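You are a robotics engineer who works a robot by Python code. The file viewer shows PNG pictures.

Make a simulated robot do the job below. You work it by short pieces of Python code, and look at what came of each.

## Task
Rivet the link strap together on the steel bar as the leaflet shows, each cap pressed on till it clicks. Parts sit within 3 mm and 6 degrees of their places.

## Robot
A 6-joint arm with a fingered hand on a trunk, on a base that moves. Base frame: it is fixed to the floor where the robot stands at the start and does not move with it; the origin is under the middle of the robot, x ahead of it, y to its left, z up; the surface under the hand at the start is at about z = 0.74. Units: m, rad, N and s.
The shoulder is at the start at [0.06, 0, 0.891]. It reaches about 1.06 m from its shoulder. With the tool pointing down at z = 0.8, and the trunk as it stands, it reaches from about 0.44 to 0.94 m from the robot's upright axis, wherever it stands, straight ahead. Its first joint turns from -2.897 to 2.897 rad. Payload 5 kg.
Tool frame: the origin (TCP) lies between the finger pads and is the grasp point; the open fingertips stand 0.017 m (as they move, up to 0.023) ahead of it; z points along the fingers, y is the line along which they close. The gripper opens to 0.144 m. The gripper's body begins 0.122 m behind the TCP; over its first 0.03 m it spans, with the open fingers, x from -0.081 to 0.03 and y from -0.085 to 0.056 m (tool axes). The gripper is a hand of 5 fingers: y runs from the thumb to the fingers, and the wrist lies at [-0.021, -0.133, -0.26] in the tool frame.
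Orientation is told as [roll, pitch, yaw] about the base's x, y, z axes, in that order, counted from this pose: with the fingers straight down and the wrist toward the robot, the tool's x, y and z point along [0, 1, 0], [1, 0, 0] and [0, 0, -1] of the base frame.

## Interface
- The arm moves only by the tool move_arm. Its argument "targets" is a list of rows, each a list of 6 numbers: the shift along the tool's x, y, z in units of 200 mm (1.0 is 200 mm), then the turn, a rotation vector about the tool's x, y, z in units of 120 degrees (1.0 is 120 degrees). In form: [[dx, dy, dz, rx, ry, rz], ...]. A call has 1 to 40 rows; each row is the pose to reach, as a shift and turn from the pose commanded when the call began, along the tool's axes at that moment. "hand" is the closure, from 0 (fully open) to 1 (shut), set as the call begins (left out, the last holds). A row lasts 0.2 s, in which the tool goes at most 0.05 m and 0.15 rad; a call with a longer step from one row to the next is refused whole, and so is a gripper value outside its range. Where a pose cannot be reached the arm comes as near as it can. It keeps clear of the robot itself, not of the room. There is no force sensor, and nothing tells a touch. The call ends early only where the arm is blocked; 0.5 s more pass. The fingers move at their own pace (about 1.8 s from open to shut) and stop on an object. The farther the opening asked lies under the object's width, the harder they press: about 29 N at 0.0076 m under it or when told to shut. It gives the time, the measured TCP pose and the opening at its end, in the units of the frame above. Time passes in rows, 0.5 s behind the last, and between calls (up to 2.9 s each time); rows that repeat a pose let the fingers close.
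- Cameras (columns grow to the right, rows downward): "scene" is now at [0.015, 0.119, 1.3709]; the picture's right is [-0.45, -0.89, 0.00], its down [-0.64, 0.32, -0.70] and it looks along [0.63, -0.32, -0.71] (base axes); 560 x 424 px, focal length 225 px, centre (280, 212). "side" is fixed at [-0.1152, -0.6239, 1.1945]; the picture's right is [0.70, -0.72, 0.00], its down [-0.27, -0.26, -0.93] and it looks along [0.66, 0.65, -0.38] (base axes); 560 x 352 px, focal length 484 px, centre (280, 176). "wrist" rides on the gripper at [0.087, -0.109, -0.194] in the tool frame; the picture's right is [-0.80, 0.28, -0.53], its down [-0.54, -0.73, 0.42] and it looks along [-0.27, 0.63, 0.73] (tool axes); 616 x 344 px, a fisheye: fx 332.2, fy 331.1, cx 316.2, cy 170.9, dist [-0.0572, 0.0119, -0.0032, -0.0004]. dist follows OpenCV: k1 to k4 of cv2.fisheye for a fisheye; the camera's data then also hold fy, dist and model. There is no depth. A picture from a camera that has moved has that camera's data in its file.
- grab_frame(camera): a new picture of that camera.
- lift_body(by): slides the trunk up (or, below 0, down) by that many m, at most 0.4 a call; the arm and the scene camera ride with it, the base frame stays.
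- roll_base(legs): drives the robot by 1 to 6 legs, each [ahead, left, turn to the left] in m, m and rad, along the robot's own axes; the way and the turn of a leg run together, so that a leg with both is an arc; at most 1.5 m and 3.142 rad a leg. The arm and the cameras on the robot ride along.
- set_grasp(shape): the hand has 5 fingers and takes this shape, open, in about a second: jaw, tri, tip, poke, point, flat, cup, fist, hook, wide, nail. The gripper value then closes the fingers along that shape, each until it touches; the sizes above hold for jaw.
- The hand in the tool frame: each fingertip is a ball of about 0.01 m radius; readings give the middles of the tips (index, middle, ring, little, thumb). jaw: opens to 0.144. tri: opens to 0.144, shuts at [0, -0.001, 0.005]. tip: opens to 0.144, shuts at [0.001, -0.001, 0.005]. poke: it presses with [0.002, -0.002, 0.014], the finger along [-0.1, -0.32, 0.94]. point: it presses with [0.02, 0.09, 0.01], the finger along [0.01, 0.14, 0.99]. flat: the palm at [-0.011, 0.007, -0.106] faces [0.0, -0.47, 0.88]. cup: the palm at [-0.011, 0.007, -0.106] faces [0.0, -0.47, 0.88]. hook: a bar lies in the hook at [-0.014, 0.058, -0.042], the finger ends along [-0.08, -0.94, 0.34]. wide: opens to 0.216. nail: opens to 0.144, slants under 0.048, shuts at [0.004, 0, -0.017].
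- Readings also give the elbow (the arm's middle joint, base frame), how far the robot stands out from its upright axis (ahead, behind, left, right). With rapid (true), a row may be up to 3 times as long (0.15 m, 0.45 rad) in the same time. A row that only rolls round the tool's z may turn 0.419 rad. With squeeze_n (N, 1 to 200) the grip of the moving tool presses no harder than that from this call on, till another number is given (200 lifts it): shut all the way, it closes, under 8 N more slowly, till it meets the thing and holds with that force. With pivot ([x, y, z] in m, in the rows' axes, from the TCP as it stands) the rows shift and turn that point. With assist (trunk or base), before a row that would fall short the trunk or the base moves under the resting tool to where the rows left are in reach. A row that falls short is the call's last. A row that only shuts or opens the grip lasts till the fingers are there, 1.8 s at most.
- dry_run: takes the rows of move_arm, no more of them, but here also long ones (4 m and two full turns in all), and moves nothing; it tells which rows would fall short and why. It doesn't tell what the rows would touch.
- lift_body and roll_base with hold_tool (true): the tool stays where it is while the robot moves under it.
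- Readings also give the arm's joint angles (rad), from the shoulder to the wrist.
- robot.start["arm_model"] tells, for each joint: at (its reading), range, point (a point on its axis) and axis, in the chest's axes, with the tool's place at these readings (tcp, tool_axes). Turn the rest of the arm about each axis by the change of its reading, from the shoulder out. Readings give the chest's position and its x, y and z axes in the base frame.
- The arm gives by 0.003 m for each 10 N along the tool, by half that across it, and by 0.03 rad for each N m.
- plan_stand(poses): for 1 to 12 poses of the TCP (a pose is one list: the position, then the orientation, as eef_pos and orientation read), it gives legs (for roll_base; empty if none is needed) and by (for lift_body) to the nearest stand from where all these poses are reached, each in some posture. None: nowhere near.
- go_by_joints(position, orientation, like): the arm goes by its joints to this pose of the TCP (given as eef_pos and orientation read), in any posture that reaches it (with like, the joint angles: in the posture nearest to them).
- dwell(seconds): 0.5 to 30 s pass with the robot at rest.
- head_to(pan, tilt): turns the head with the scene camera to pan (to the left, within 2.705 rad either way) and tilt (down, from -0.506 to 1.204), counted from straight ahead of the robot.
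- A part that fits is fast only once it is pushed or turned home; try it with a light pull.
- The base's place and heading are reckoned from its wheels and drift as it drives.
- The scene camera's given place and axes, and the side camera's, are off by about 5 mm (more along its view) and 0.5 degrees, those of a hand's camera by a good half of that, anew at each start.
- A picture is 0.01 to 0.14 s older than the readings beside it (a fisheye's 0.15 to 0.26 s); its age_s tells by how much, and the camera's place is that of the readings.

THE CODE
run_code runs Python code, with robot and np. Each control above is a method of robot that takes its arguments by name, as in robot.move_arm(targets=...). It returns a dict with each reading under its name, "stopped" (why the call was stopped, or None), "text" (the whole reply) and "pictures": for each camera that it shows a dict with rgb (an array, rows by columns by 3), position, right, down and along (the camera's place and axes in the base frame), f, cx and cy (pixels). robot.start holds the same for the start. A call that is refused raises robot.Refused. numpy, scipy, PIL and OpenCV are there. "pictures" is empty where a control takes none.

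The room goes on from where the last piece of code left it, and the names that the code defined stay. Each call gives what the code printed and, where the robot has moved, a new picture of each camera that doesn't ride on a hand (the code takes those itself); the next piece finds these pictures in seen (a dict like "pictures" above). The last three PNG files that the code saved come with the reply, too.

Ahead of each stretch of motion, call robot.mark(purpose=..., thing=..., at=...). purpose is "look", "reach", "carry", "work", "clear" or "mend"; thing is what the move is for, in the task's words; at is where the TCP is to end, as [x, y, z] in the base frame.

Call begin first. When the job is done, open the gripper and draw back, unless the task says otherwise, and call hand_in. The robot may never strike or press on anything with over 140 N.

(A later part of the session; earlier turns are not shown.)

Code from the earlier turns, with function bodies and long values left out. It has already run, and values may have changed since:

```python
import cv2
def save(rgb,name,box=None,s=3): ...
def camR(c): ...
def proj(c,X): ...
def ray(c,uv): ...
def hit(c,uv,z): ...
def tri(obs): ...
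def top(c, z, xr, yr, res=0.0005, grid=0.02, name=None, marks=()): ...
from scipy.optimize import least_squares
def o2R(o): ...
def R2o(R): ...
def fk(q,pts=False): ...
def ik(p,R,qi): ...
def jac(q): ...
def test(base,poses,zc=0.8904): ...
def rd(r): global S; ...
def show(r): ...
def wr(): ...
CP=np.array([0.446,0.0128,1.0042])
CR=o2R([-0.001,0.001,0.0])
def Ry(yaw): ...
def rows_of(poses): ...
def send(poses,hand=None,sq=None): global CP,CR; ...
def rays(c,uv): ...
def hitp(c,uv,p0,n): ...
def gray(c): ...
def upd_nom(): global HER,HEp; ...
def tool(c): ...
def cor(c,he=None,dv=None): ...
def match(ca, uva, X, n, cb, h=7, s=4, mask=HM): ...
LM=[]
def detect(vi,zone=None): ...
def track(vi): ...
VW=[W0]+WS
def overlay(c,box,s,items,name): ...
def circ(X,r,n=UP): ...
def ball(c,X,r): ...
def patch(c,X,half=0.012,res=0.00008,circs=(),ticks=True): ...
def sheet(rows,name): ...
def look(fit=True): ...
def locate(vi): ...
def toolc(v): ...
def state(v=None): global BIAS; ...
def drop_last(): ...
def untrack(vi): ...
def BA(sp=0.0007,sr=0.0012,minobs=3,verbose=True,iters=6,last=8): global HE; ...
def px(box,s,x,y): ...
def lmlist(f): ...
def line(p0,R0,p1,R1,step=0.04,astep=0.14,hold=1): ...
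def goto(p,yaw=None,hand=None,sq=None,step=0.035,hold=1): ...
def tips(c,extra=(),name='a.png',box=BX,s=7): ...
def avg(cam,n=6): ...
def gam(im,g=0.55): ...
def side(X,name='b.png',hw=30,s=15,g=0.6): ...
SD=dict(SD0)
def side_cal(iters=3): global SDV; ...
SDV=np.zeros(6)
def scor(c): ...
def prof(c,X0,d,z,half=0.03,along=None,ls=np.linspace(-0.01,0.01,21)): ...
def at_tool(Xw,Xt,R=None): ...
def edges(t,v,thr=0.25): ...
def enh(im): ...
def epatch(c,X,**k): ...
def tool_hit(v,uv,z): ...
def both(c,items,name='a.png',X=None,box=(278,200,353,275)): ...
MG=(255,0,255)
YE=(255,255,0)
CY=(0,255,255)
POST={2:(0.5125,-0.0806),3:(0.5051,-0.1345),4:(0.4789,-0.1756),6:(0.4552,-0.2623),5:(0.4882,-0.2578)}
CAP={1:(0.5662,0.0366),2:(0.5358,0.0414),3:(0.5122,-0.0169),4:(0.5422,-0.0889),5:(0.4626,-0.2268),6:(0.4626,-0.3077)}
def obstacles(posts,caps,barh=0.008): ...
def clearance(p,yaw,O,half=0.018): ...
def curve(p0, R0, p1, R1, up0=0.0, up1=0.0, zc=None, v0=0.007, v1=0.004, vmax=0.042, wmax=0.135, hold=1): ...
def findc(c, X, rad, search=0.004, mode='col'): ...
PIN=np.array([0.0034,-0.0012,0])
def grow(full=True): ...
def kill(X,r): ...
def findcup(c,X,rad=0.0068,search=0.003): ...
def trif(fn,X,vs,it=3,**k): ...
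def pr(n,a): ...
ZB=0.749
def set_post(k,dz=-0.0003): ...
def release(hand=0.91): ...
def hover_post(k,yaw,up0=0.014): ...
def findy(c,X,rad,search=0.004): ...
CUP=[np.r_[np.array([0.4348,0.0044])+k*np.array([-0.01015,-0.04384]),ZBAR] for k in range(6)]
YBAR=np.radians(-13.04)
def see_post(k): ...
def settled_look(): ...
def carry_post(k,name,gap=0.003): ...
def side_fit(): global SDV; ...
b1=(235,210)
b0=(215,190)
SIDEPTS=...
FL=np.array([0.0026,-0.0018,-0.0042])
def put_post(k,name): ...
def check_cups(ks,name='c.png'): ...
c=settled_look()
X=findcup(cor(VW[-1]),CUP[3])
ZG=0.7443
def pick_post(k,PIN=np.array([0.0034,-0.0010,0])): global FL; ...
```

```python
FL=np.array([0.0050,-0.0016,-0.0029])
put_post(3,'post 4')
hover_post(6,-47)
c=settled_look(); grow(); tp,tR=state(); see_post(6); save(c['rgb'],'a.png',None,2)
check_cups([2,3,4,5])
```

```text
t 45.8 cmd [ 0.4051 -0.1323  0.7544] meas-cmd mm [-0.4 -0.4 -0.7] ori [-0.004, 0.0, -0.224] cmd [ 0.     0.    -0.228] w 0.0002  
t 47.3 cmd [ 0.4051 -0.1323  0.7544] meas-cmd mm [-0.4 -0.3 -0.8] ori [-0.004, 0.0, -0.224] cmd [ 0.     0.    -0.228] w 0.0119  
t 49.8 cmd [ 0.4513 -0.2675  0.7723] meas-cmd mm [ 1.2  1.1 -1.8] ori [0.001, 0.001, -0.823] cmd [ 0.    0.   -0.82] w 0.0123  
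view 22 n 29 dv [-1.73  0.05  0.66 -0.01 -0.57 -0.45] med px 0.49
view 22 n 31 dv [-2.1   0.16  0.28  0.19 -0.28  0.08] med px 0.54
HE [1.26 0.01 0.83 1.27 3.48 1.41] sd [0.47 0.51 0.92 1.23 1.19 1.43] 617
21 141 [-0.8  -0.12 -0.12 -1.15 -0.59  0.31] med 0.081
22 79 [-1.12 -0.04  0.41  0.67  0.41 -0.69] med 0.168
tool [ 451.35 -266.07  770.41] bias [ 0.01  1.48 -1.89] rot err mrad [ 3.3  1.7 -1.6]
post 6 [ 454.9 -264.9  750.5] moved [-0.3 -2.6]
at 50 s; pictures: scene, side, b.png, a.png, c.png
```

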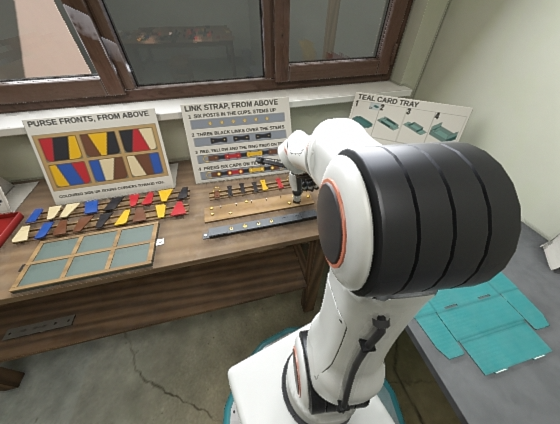

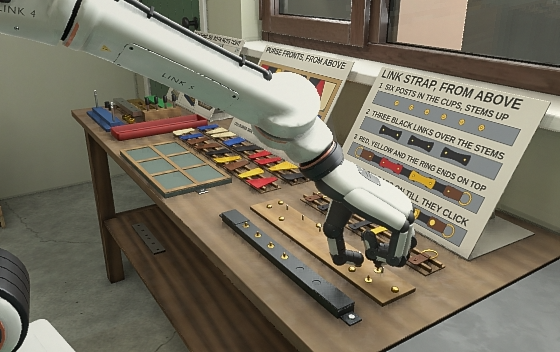

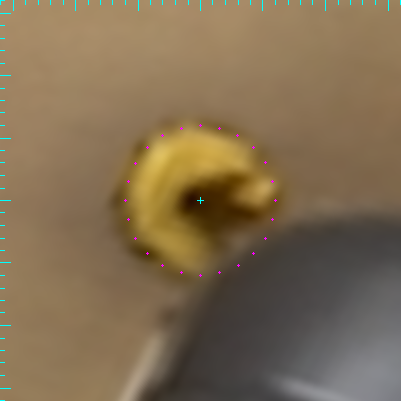

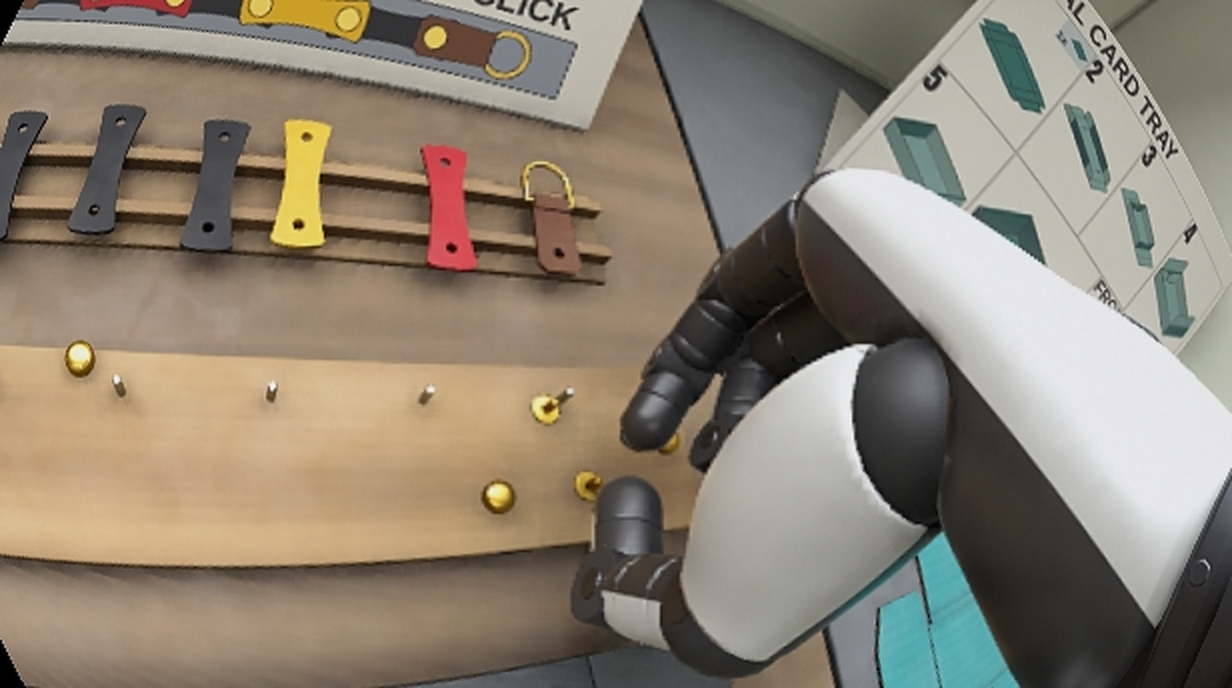

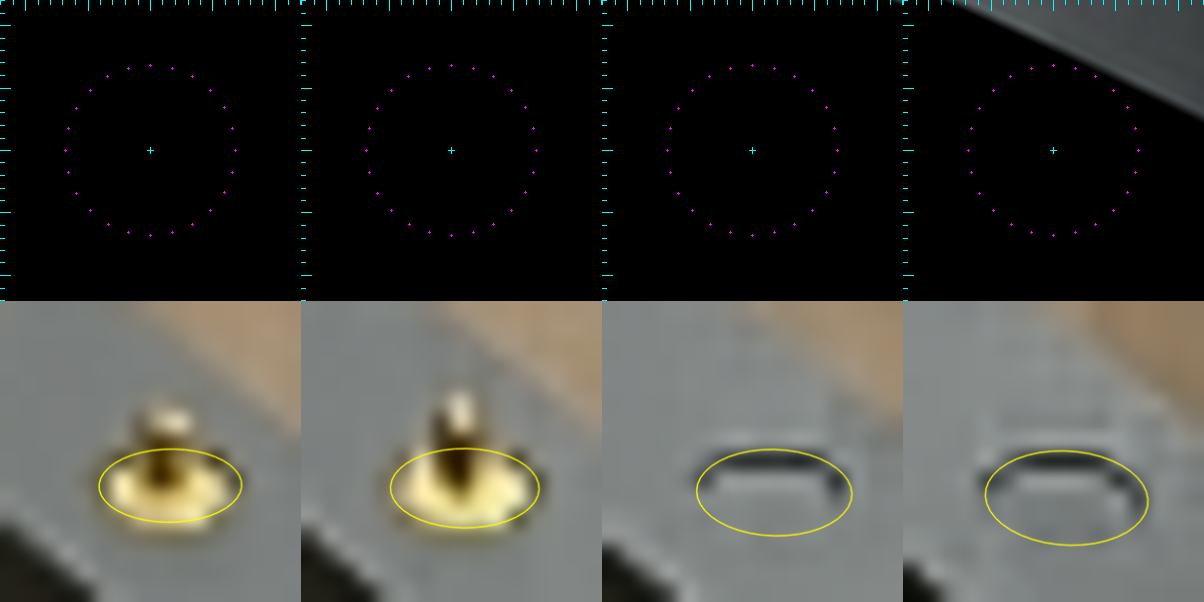

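```python
import time
t0=time.time()
def prune(th=0.8):
    CC=[cor(v) for v in VW]; n=0
    for l in LM:
        if 'sd' not in l: continue
        for vi in list(l['o']):
            if vi!=l['ref'] and np.linalg.norm(proj(CC[vi],l['X'])-l['o'][vi])>th: l['o'].pop(vi); n+=1
    print('pruned',n)
for vi in (21,20,18,17,15,13,10): detect(vi)
for k in range(len(VW)): track(k)
BA(last=0,iters=5); prune(1.0)
for k in range(len(VW)): track(k)
BA(last=0,iters=4); prune(0.7); BA(last=30,iters=4)
print(time.time()-t0)
def remeasure():
    pr('cup2',trif(findcup,CUP[1],(1,2,12))); pr('cup3',trif(findcup,CUP[2],(12,16)))
    pr('post in cup1',trif(findy,CUP[0],(11,12,14,16,19),rad=0.0058))
    for k in (1,2,3): pr('cap%d'%k,trif(findc,np.r_[CAP[k],0.751],(2,9,11,12,16,19),rad=0.0065))
    pr('cap4',trif(findc,np.r_[CAP[4],0.751],(2,16,19,22),rad=0.0065))
    pr('cap5',trif(findc,np.r_[CAP[5],0.751],(3,22),rad=0.0065))
    for k in (1,2): print('post in cup',k+1,np.round(findy(cor(VW[19]),CUP[k],0.0058)*1000,2))
    print('cup4',np.round(findcup(cor(VW[19]),CUP[3])*1000,2))
remeasure()
```

```text
HE [1.45 0.08 0.74 0.71 4.39 0.51] sd [0.46 0.5  0.89 1.21 1.16 1.41] 791
pruned 876
HE [1.48 0.08 0.7  0.59 4.53 0.26] sd [0.46 0.5  0.89 1.21 1.16 1.41] 789
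pruned 1026
HE [1.43 0.07 0.74 0.56 4.27 0.17] sd [0.46 0.5  0.9  1.21 1.16 1.41] 724
0 129 [ 0.5  -2.23  0.16  0.58 -2.36 -1.83] med 0.11
1 176 [-0.5  -0.64  0.22 -0.06  0.21 -0.22] med 0.104
2 320 [-0.73 -0.62 -0.78  0.13 -1.   -0.79] med 0.055
3 292 [-0.28  0.44 -0.27  0.31  2.02 -0.11] med 0.047
4 280 [ 0.92 -0.07  4.16 -0.98  0.63  2.02] med 0.033
5 263 [ 0.25  0.18  0.37 -0.9  -0.5   1.24] med 0.041
6 263 [-0.12  0.32 -0.26 -3.72 -0.42  2.07] med 0.034
7 266 [-0.55 -0.24  0.47 -0.94  0.16  0.43] med 0.038
8 271 [ 0.5  -0.13  0.54 -0.96  1.24 -0.24] med 0.039
9 281 [-0.06 -0.19 -0.41  1.42 -2.43 -0.55] med 0.033
10 253 [0.27 0.18 0.31 0.66 0.47 0.15] med 0.034
11 280 [ 0.12  0.13 -0.63  1.02 -0.46 -1.36] med 0.035
12 202 [ 0.14 -0.62  0.04 -0.09  1.13  0.09] med 0.039
13 199 [ 0.81 -0.78  0.08  0.83  0.47 -0.04] med 0.039
14 198 [-0.98  0.51 -0.55 -0.57 -0.13 -0.39] med 0.038
15 244 [-0.08  0.34 -0.71 -0.56  0.65  0.51] med 0.037
16 257 [ 1.02 -0.09  0.2   0.49  1.49 -1.1 ] med 0.047
17 233 [ 0.7   0.43 -0.14  1.38  0.51 -0.49] med 0.047
18 210 [ 0.1  -0.14 -0.2   0.02 -0.76 -0.24] med 0.04
19 253 [ 1.    0.4   0.31  2.98  1.79 -0.08] med 0.058
20 189 [-0.5   0.55  1.22 -0.91 -1.31  0.36] med 0.05
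21 178 [-0.83 -0.02 -0.36 -0.92 -0.92  0.11] med 0.043
22 65 [-1.04 -0.11 -0.31  0.05  0.18 -0.05] med 0.105
36.70316529273987
cup2 [425.06 -40.14 755.91] 0.14
cup3 [414.87 -83.85 756.12] 0.29
post in cup1 [434.97   4.02 756.26] 0.27
cap1 [565.45  36.65 749.72] 0.26
cap2 [535.45  41.26 749.56] 0.4
cap3 [512.36 -16.86 749.33] 0.41
cap4 [542.55 -88.99 748.91] 0.66
cap5 [ 460.54 -226.78  752.34] 1.51
post in cup 2 [424.55 -40.14 757.  ]
post in cup 3 [414.4  -84.08 757.  ]
cup4 [ 404.85 -127.12  757.  ]
at 50 s; pictures: none, as the robot has not moved
```

```python
ZB=0.7483; ZBAR=0.7562
import inspect
def BA2(fix,sp=0.0007,sr=0.0012,minobs=3,iters=4):
    # old views and the mount stay as they are; only newer views and landmarks move
    L=[l for l in LM if len(l['o'])>=minobs and any(v>=fix for v in l['o'])]; nv=len(VW); nl=len(L)
    ob=[[(i,l['o'][v]) for i,l in enumerate(L) if v in l['o']] for v in range(nv)]
    ob=[(np.array([a for a,b in o],int),np.array([b for a,b in o]).reshape(-1,2)) for o in ob]
    n0=6*(nv-fix); x=np.concatenate([v.get('dv',np.zeros(6)) for v in VW[fix:]]); X=np.array([l['X'] for l in L])
    pr_=np.tile(np.r_[[sp]*3,[sr]*3],nv-fix)
    for it in range(iters):
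        A=np.diag(1/pr_**2); ga=x/pr_**2; B=np.zeros((n0,nl,3)); D=np.tile(np.eye(3)/0.05**2,(nl,1,1)); gx=np.zeros((nl,3)); med={}
        for v in range(nv):
            ii,uv=ob[v]
            if len(ii)==0: continue
            y=x[6*(v-fix):6*(v-fix)+6] if v>=fix else VW[v]['dv']
            cv_=cor(VW[v],None,y); u=proj(cv_,X[ii]); r=u-uv; med[v]=(len(ii),round(float(np.median(np.abs(r))),3))
            Jx=np.stack([(proj(cv_,X[ii]+1e-6*e)-u)/1e-6 for e in np.eye(3)],-1); w=1/0.2**2/(1+(r**2).sum(1)/0.25**2)
            D[ii]+=np.einsum('n,nai,naj->nij',w,Jx,Jx); gx[ii]+=np.einsum('n,nai,na->ni',w,Jx,r)
            if v>=fix:
                Jc=np.stack([(proj(cor(VW[v],None,y+1e-6*e),X[ii])-u)/1e-6 for e in np.eye(6)],-1); ci=np.arange(6)+6*(v-fix)
                A[np.ix_(ci,ci)]+=np.einsum('n,nai,naj->ij',w,Jc,Jc); ga[ci]+=np.einsum('n,nai,na->i',w,Jc,r); B[np.ix_(ci,ii)]+=np.einsum('n,nai,naj->inj',w,Jc,Jx)
        Di=np.linalg.inv(D); BD=np.einsum('inj,njk->ink',B,Di).reshape(n0,-1); Bf=B.reshape(n0,-1)
        Sx=A-BD@Bf.T; da=-np.linalg.solve(Sx,ga-BD@gx.ravel()); x=x+da
        X=X-np.einsum('nij,nj->ni',Di,gx+(Bf.T@da).reshape(-1,3))
    for v in range(fix,nv): VW[v]['dv']=x[6*(v-fix):6*(v-fix)+6]
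    for i,l in enumerate(L): l['X']=X[i]; l['sd']=np.sqrt(np.diag(Di[i]))
    print('fit',nv-1,med.get(nv-1),np.round(VW[-1]['dv']*1000,2))
FIX=20
def grow():
    vi=len(VW)-1; n=len(LM); detect(vi); keep=LM[:n]; new=LM[n:]
    LM[:]=new
    for k in range(len(VW)-1): track(k)
    LM[:]=keep+new
    BA2(FIX)
G=[np.r_[np.array([0.4350,0.0039])+k*np.array([-0.01008,-0.04380]),ZBAR] for k in range(6)]
row=[]
for k,vs in [(3,(16,19)),(4,(9,10,11,15,19)),(5,(9,10,11,15,18))]:
    for v in vs:
        cc=cor(VW[v]); u=proj(cc,G[k]).round().astype(int)
        if not(0<u[1]<343 and 0<u[0]<615): continue
        X=findcup(cc,G[k]); print(k+1,v,u,np.round(X*1000,2),np.round((X-G[k])*1000,2)[:2]); row.append(cv2.resize(epatch(cc,X,circs=[0.0068]),(220,220)))
while len(row)%6: row.append(row[0]*0)
sheet([row[i:i+6] for i in range(0,len(row),6)],'a.png')
see_post(5); see_post(6); state();
```

```text
4 19 [217 328] [ 404.86 -127.4   756.2 ] [0.1 0.1]
5 9 [437 324] [ 394.98 -170.8   756.2 ] [0.3 0.5]
5 10 [454 321] [ 394.68 -170.6   756.2 ] [0.  0.7]
5 11 [435 324] [ 395.08 -170.8   756.2 ] [0.4 0.5]
5 15 [424 305] [ 394.58 -170.6   756.2 ] [-0.1  0.7]
6 9 [459 334] [ 385.  -214.   756.2] [0.4 1.1]
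6 10 [476 332] [ 385.3 -214.1  756.2] [0.7 1. ]
6 11 [458 335] [ 384.8 -214.   756.2] [0.2 1.1]
6 15 [451 318] [ 384.6 -214.3  756.2] [0.  0.8]
6 18 [430 306] [ 384.6 -214.3  756.2] [0.  0.8]
post 5 [ 488.9 -260.2  749.8] moved [ 0.7 -2.4]
post 6 [ 455.3 -265.1  749.8] moved [ 0.4 -0.2]
tool [ 451.56 -266.25  769.78] bias [ 0.22  1.3  -2.52] rot err mrad [ 2.7  1.5 -0.9]
at 50 s; pictures: a.png, b.png
```

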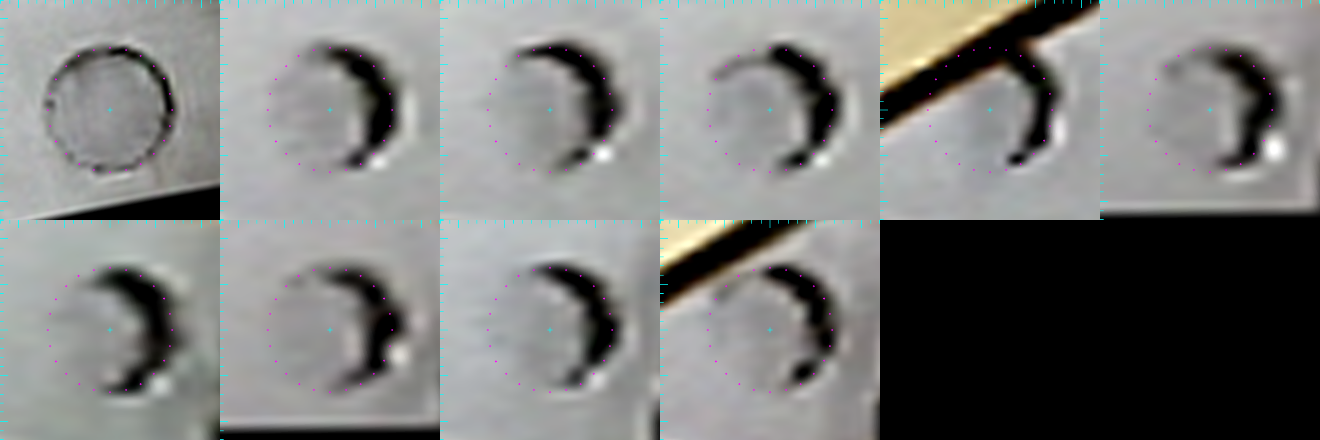

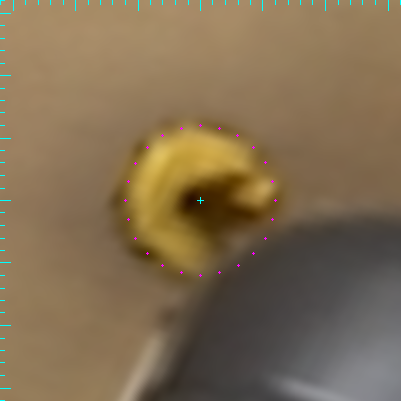

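```python
CUP=[g.copy() for g in G]; CUP[3][:2]=(0.40485,-0.1274); CUP[4][:2]=(0.39475,-0.1711); CUP[5][:2]=(0.3847,-0.2148)
for v in (7,13,17,20): print(v,np.round(toolc(VW[v])[0]*1000,2))
ZG=0.7438
b1=(235,210); b0=(215,190)
SIDEPTS=[(CUP[0],px(b1,11,124,175)),(CUP[1],px(b1,11,256,282)),(CUP[2],px(b1,11,396,394)),(CUP[3],px(b1,11,549,517)),(CUP[4],px(b1,11,717,649)),(CUP[5],px(b1,11,899,795)),
 (np.r_[0.5148,0.0143,ZB+.001],px(b1,11,397,44)),(np.r_[0.5126,-0.0817,ZB+.001],px(b1,11,778,220)),(np.r_[0.5065,-0.1363,ZB+.001],px(b1,11,999,342)),
 (np.r_[0.5654,0.0366,ZB+.002],px(b0,10,658,125)),(np.r_[0.5354,0.0413,ZB+.002],px(b0,10,543,163)),(np.r_[0.5124,-0.0169,ZB+.002],px(b0,10,665,286))]
side_fit()
def settled_look():
    c=look()
    if abs(c['dv'][2])>0.0019:
        drop_last(); rd(robot.dwell(seconds=0.5)); c=look()
    return c
pick_post(6,np.array([0.0030,-0.0010,0]))
carry_post(4,'post 5')
```

```text
7 [515.26  11.17 745.81]
13 [515.76 -84.8  747.5 ]
17 [ 507.78 -138.56  743.99]
20 [ 479.33 -181.67  744.86]
[-4.2  6.7  6.4 -3.6  2.  -7.8] [-0.03 -0.03 -0.11 -0.18  0.03 -0.02  0.07 -0.04 -0.1   0.11 -0.15  0.08  0.34 -0.03  0.14 -0.14  0.15 -0.26 -0.25  0.21 -0.08  0.12  0.06  0.14]
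tool [ 451.56 -266.25  769.78] bias [ 0.22  1.3  -2.52] rot err mrad [ 2.7  1.5 -0.9]
t 51.4 cmd [ 0.4536 -0.2692  0.7463] meas-cmd mm [ 0.3  2.  -1.1] ori [0.001, 0.002, -0.82] cmd [ 0.    0.   -0.82] w 0.0123  
t 52.5 cmd [ 0.4536 -0.2692  0.7463] meas-cmd mm [ 2.2  1.  -0.6] ori [0.001, 0.001, -0.823] cmd [ 0.    0.   -0.82] w 0.0  
[0.0046, 0.0081, -0.0162] [0.0031, -0.0121, -0.018]
view 23 n 60 dv [ 0.02  0.33 -0.26  3.44  2.59 -0.59] med px 0.32
tool [ 454.49 -267.82  744.39] bias [ 0.93  1.35 -1.92] rot err mrad [ 5.7  3.2 -1.6]
post in tool [ 2.45 -1.47 -4.7 ]
t 55.0 cmd [ 0.3968 -0.1738  0.7558] meas-cmd mm [ 0.5 -1.4 -0.8] ori [0.005, 0.0, -0.228] cmd [ 0.     0.    -0.228] w 0.0  
view 24 n 141 dv [-0.39  0.29  0.09 -0.62  1.41  0.72] med px 0.15
tool [ 396.25 -174.93  753.83] bias [-0.58 -1.1  -1.97] rot err mrad [ 1.7 -0.6 -1.8]
flange-cup mm [ 0.62 -1.11  1.83] [0.0054, 0.0082, -0.0144] [0.0032, -0.011, -0.0186]
at 55 s; pictures: scene, side, a.png
```

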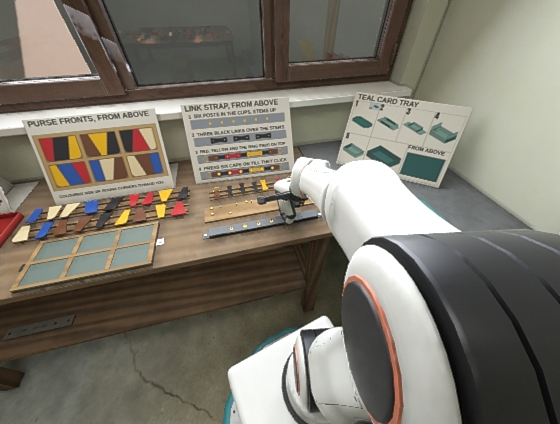

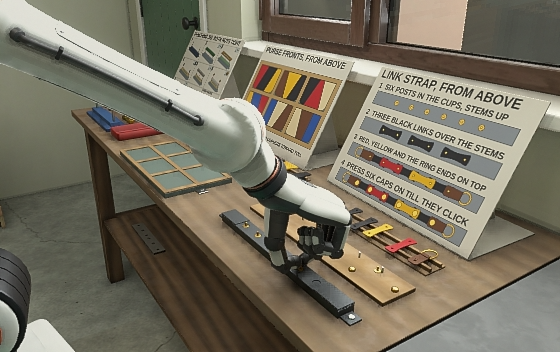

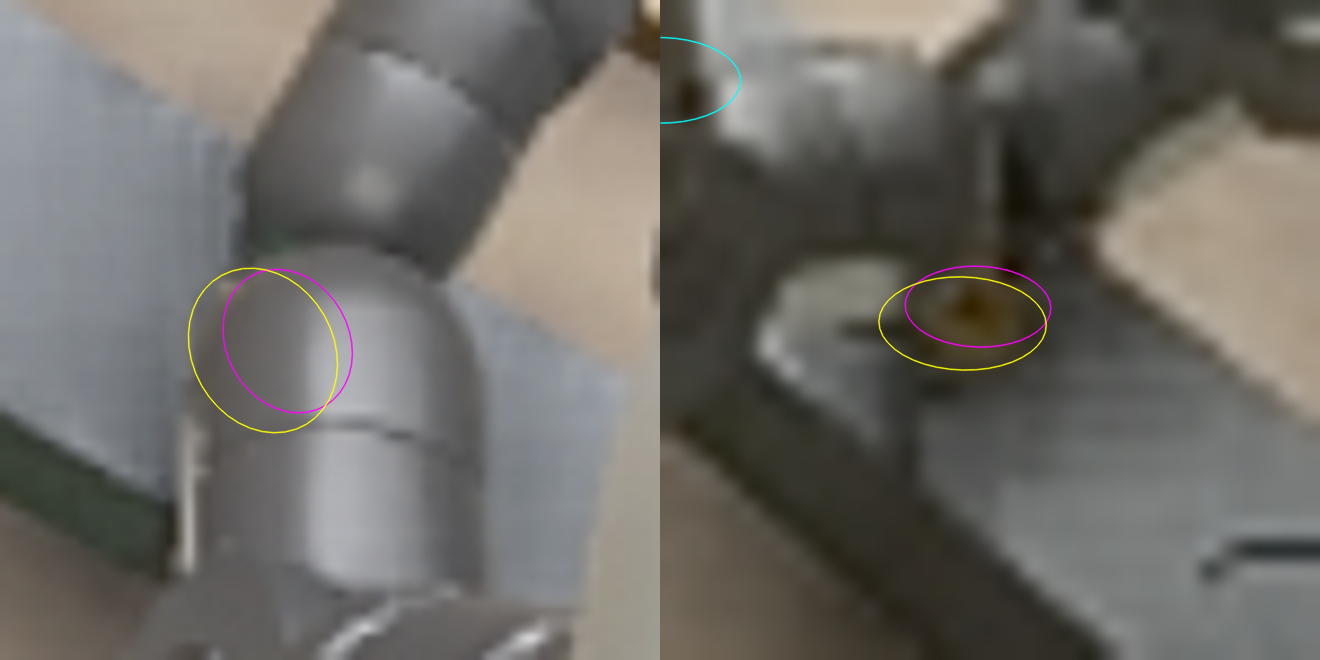

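```python
def set_post(k,dz=-0.0003):
    tp,tR=toolc(VW[-1]); d=CUP[k]+[0,0,dz]-(tp+tR@FL); p=CP+d
    send([(CP+d*[1,1,0.2],CR),(p,CR)])
FL=np.array([0.0026,-0.0015,-0.0037])
put_post(4,'post 5')
def hover_post(k,yaw,up0=0.014,name=None):
    R=Ry(np.radians(yaw)); X=np.r_[POST[k],ZG]; tgt=X-R@PIN
    robot.mark(purpose='reach',thing=name or 'post %d'%k,at=[float(x) for x in tgt])
    tgt=tgt+[0,0,0.031]-R@np.array([0.003,0,0])
    send(curve(CP,CR,tgt,R,up0=up0,zc=0.787,v0=0.005,hold=2))
hover_post(5,6,name='post 6')
c=settled_look(); grow(); tp,tR=state(); see_post(5); save(c['rgb'],'a.png',None,2)
check_cups([2,3,4,5])
```

```text
t 55.5 cmd [ 0.3962 -0.1729  0.7542] meas-cmd mm [ 0.3 -0.7 -0.1] ori [0.003, -0.002, -0.228] cmd [ 0.     0.    -0.228] w 0.0  
t 57.0 cmd [ 0.3962 -0.1729  0.7542] meas-cmd mm [-0.4 -0.6  0.1] ori [0.005, 0.0, -0.228] cmd [ 0.     0.    -0.228] w 0.0138  
t 59.9 cmd [ 0.4908 -0.2664  0.7748] meas-cmd mm [-0.2  0.1 -2. ] ori [-0.002, 0.0, 0.106] cmd [0.    0.    0.105] w 0.0139  
view 25 n 188 dv [-0.11 -1.69  0.38  0.61  3.18 -2.25] med px 0.18
fit 25 (225, 0.063) [-0.23 -1.78 -0.42  0.33  1.11 -1.98]
tool [ 490.56 -266.6   772.06] bias [-0.21 -0.16 -2.74] rot err mrad [-0.8  1.4  2. ]
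post 5 [ 488.3 -260.8  749.8] moved [-0.6 -0.6]
at 60 s; pictures: scene, side, b.png, a.png, c.png
```

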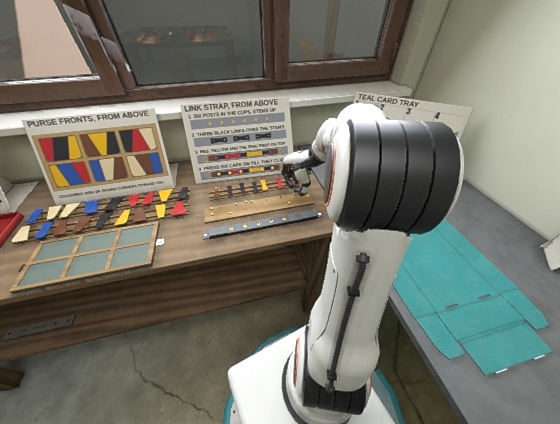

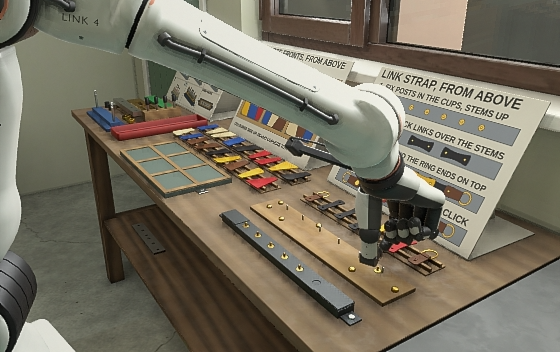

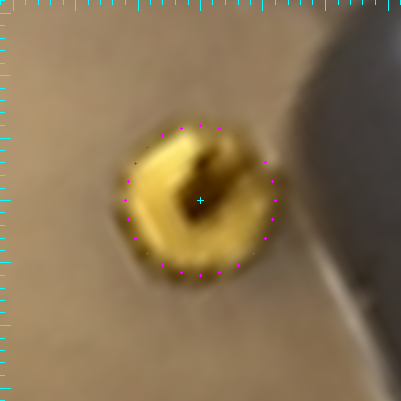

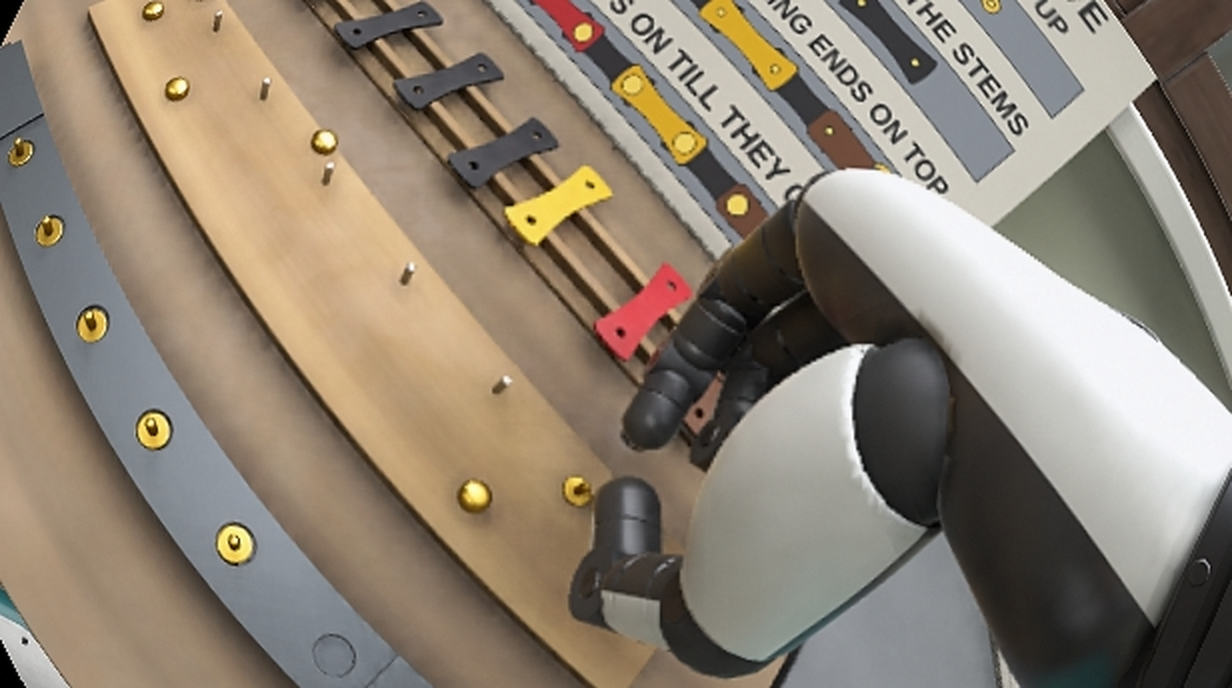

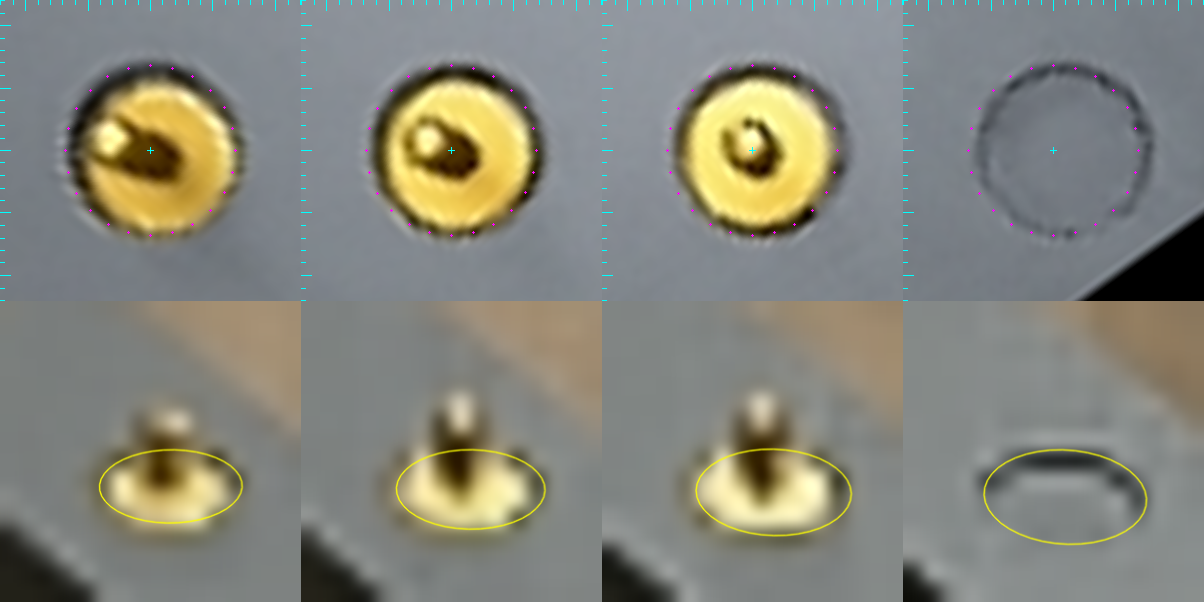

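```python
cc=cor(VW[-1]); REF={k:findy(cc,CUP[k],0.0058) for k in (2,3,4)}; REF[5]=findcup(cc,CUP[5]); print({k:np.round((REF[k]-CUP[k])*1000,2)[:2] for k in REF})
CUP[5]=(CUP[5]+REF[5])/2
pick_post(5,np.array([0.0032,-0.0010,0]))
def carry_post(k,name,gap=0.003):
    R=Ry(YBAR); tgt=CUP[k]+[0,0,0.0008+gap]-R@FL
    robot.mark(purpose='carry',thing=name,at=[float(x) for x in tgt-[0,0,gap+.001]])
    pre=[(CP+[0,0,z],CR) for z in (0.006,0.014)]
    send(pre+curve(pre[-1][0],CR,tgt-np.array([-0.0005,0,-0.002]),R,up0=0.006,up1=0.012,zc=0.787,v0=0.010,hold=2))
    c=settled_look(); tp,tR=state(); print('flange-cup mm',np.round((tp+tR@FL-CUP[k])*1000,2), S['fingertips'][0],S['fingertips'][4])
    both(c,[(circ(tp+tR@FL,0.006),MG),(circ(CUP[k],0.0069),YE),(circ(CUP[k-1],0.0069),CY)])
carry_post(5,'post 6')
cc=cor(VW[-1]); print({k:np.round((findy(cc,CUP[k],0.0058)-REF[k])*1000,2)[:2] for k in (2,3,4)})
save(VW[-1]['rgb'],'b.png',None,2)
```

```text
{2: array([-0.6, -0.8]), 3: array([-0.3, -0.5]), 4: array([-0.1, -0.5]), 5: array([ 0., -1.])}
tool [ 490.56 -266.6   772.06] bias [-0.21 -0.16 -2.74] rot err mrad [-0.8  1.4  2. ]
t 60.9 cmd [ 0.4898 -0.2637  0.7465] meas-cmd mm [ 0.8 -0.8 -1.2] ori [0.0, 0.0, 0.106] cmd [0.    0.    0.105] w 0.0139  
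t 62.0 cmd [ 0.4898 -0.2637  0.7465] meas-cmd mm [ 0.7 -0.8 -0.7] ori [0.0, 0.0, 0.106] cmd [0.    0.    0.105] w 0.0002  
[0.0044, 0.0083, -0.0162] [0.0032, -0.011, -0.0189]
view 26 n 185 dv [ 0.07  0.07  0.31  0.16  0.51 -1.17] med px 0.19
tool [ 489.33 -263.78  744.9 ] bias [-0.51 -0.07 -1.65] rot err mrad [-0.5  1.1  2.3]
post in tool [ 3.07 -0.71 -4.2 ]
t 64.3 cmd [ 0.3852 -0.2185  0.7578] meas-cmd mm [ 0.4 -0.4  0.3] ori [-0.003, 0.002, -0.229] cmd [ 0.     0.    -0.228] w 0.0002  
view 27 n 99 dv [-0.08  0.65 -0.    2.14  0.56 -1.  ] med px 0.3
tool [ 384.32 -218.04  756.97] bias [-0.88  0.42 -0.83] rot err mrad [-2.1  3.9 -4.4]
flange-cup mm [-0.35  0.42  4.97] [0.0044, 0.0083, -0.0162] [0.003, -0.0114, -0.0172]
{2: array([0.1, 0.2]), 3: array([0. , 0.3]), 4: array([-0.1,  0.4])}
at 64 s; pictures: scene, side, a.png, b.png
```

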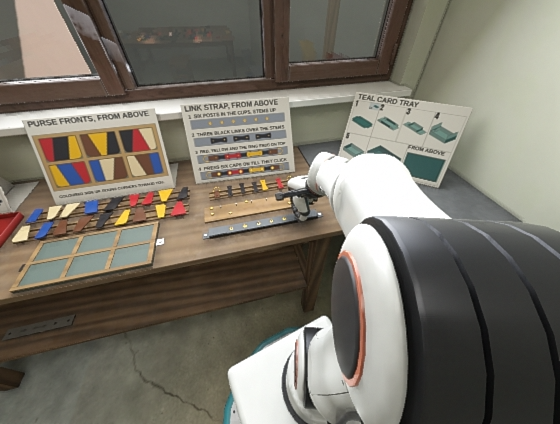

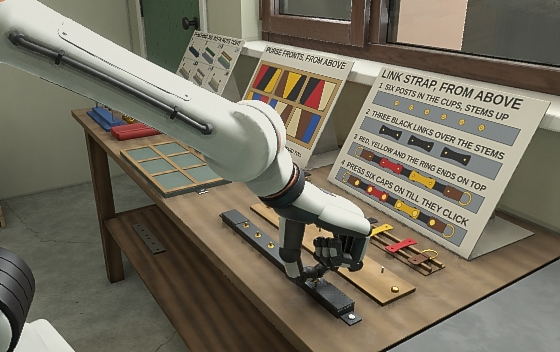

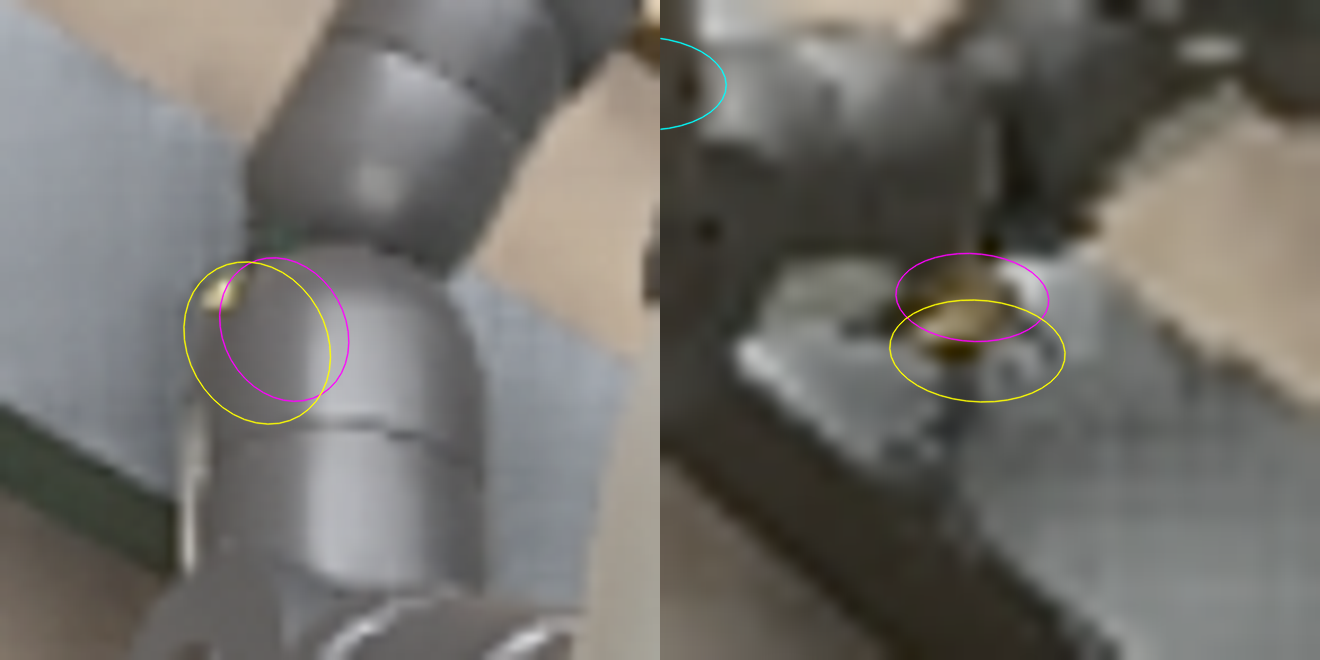

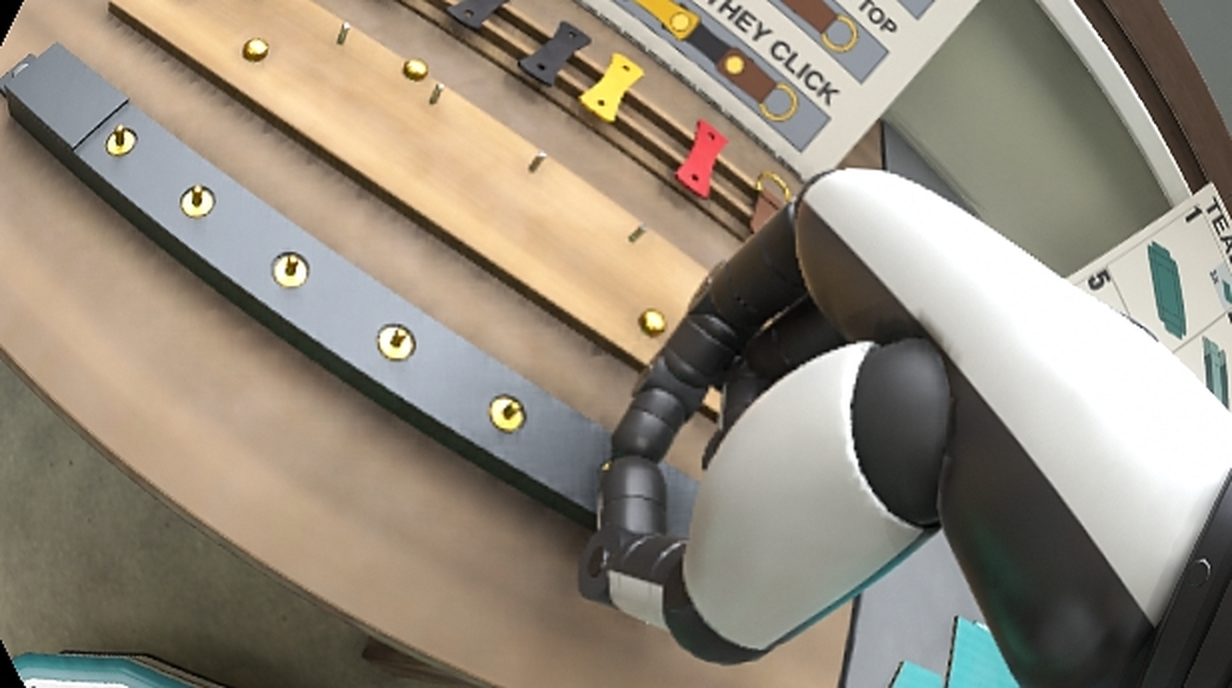

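```python
FL=np.array([0.0032,-0.0011,-0.0030])
put_post(5,'post 6')
cs=scor(avg('side',8)); SIDE_F=cs; tp,tR=toolc(VW[-1]); tp=tp+(CP-VW[-1]['S']['CP']); TPF=(tp,tR); FTF=np.array(S['fingertips']); print(FTF)
u=proj(cs,tp).astype(int); d=dict(cs); d['rgb']=gam(cs['rgb'],0.55)
it=[(ball(cs,tp+tR@FTF[0],0.01),(0,255,0)),(ball(cs,tp+tR@FTF[4],0.0107),(0,255,0))]
for z in (-0.005,-0.015,-0.025,-0.035): it.append((np.array([tp+tR@np.array([0.0035,y,z]) for y in np.linspace(-0.07,0.07,15)]),CY))
for y in np.arange(-0.06,0.061,0.02): it.append((np.array([tp+tR@np.array([0.0035,y,z]) for z in (-0.005,-0.035)]),CY))
overlay(d,(u[0]-45,u[1]-50,u[0]+45,u[1]+20),14,it,'a.png')
a=top(cor(VW[19]),0.754,(0.555,0.70),(-0.23,0.04),0.0002,grid=0.01,name='b.png'); b=top(cor(VW[22]),0.754,(0.53,0.675),(-0.35,-0.08),0.0002,grid=0.01,name='c.png')
```

```text
t 65.2 cmd [ 0.3859 -0.2191  0.7537] meas-cmd mm [ 0.3  1.2 -0.3] ori [-0.003, 0.002, -0.229] cmd [ 0.     0.    -0.228] w 0.0002  
t 66.7 cmd [ 0.3859 -0.2191  0.7537] meas-cmd mm [ 0.6  0.5 -0.2] ori [-0.003, 0.002, -0.229] cmd [ 0.     0.    -0.228] w 0.0134  
[[ 0.0038  0.0175 -0.016 ]
 [-0.0117 -0.0071 -0.0683]
 [-0.0349 -0.0079 -0.081 ]
 [-0.0514 -0.0115 -0.0912]
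 [ 0.003  -0.017  -0.0179]]
at 67 s; pictures: scene, side, a.png, b.png, c.png
```

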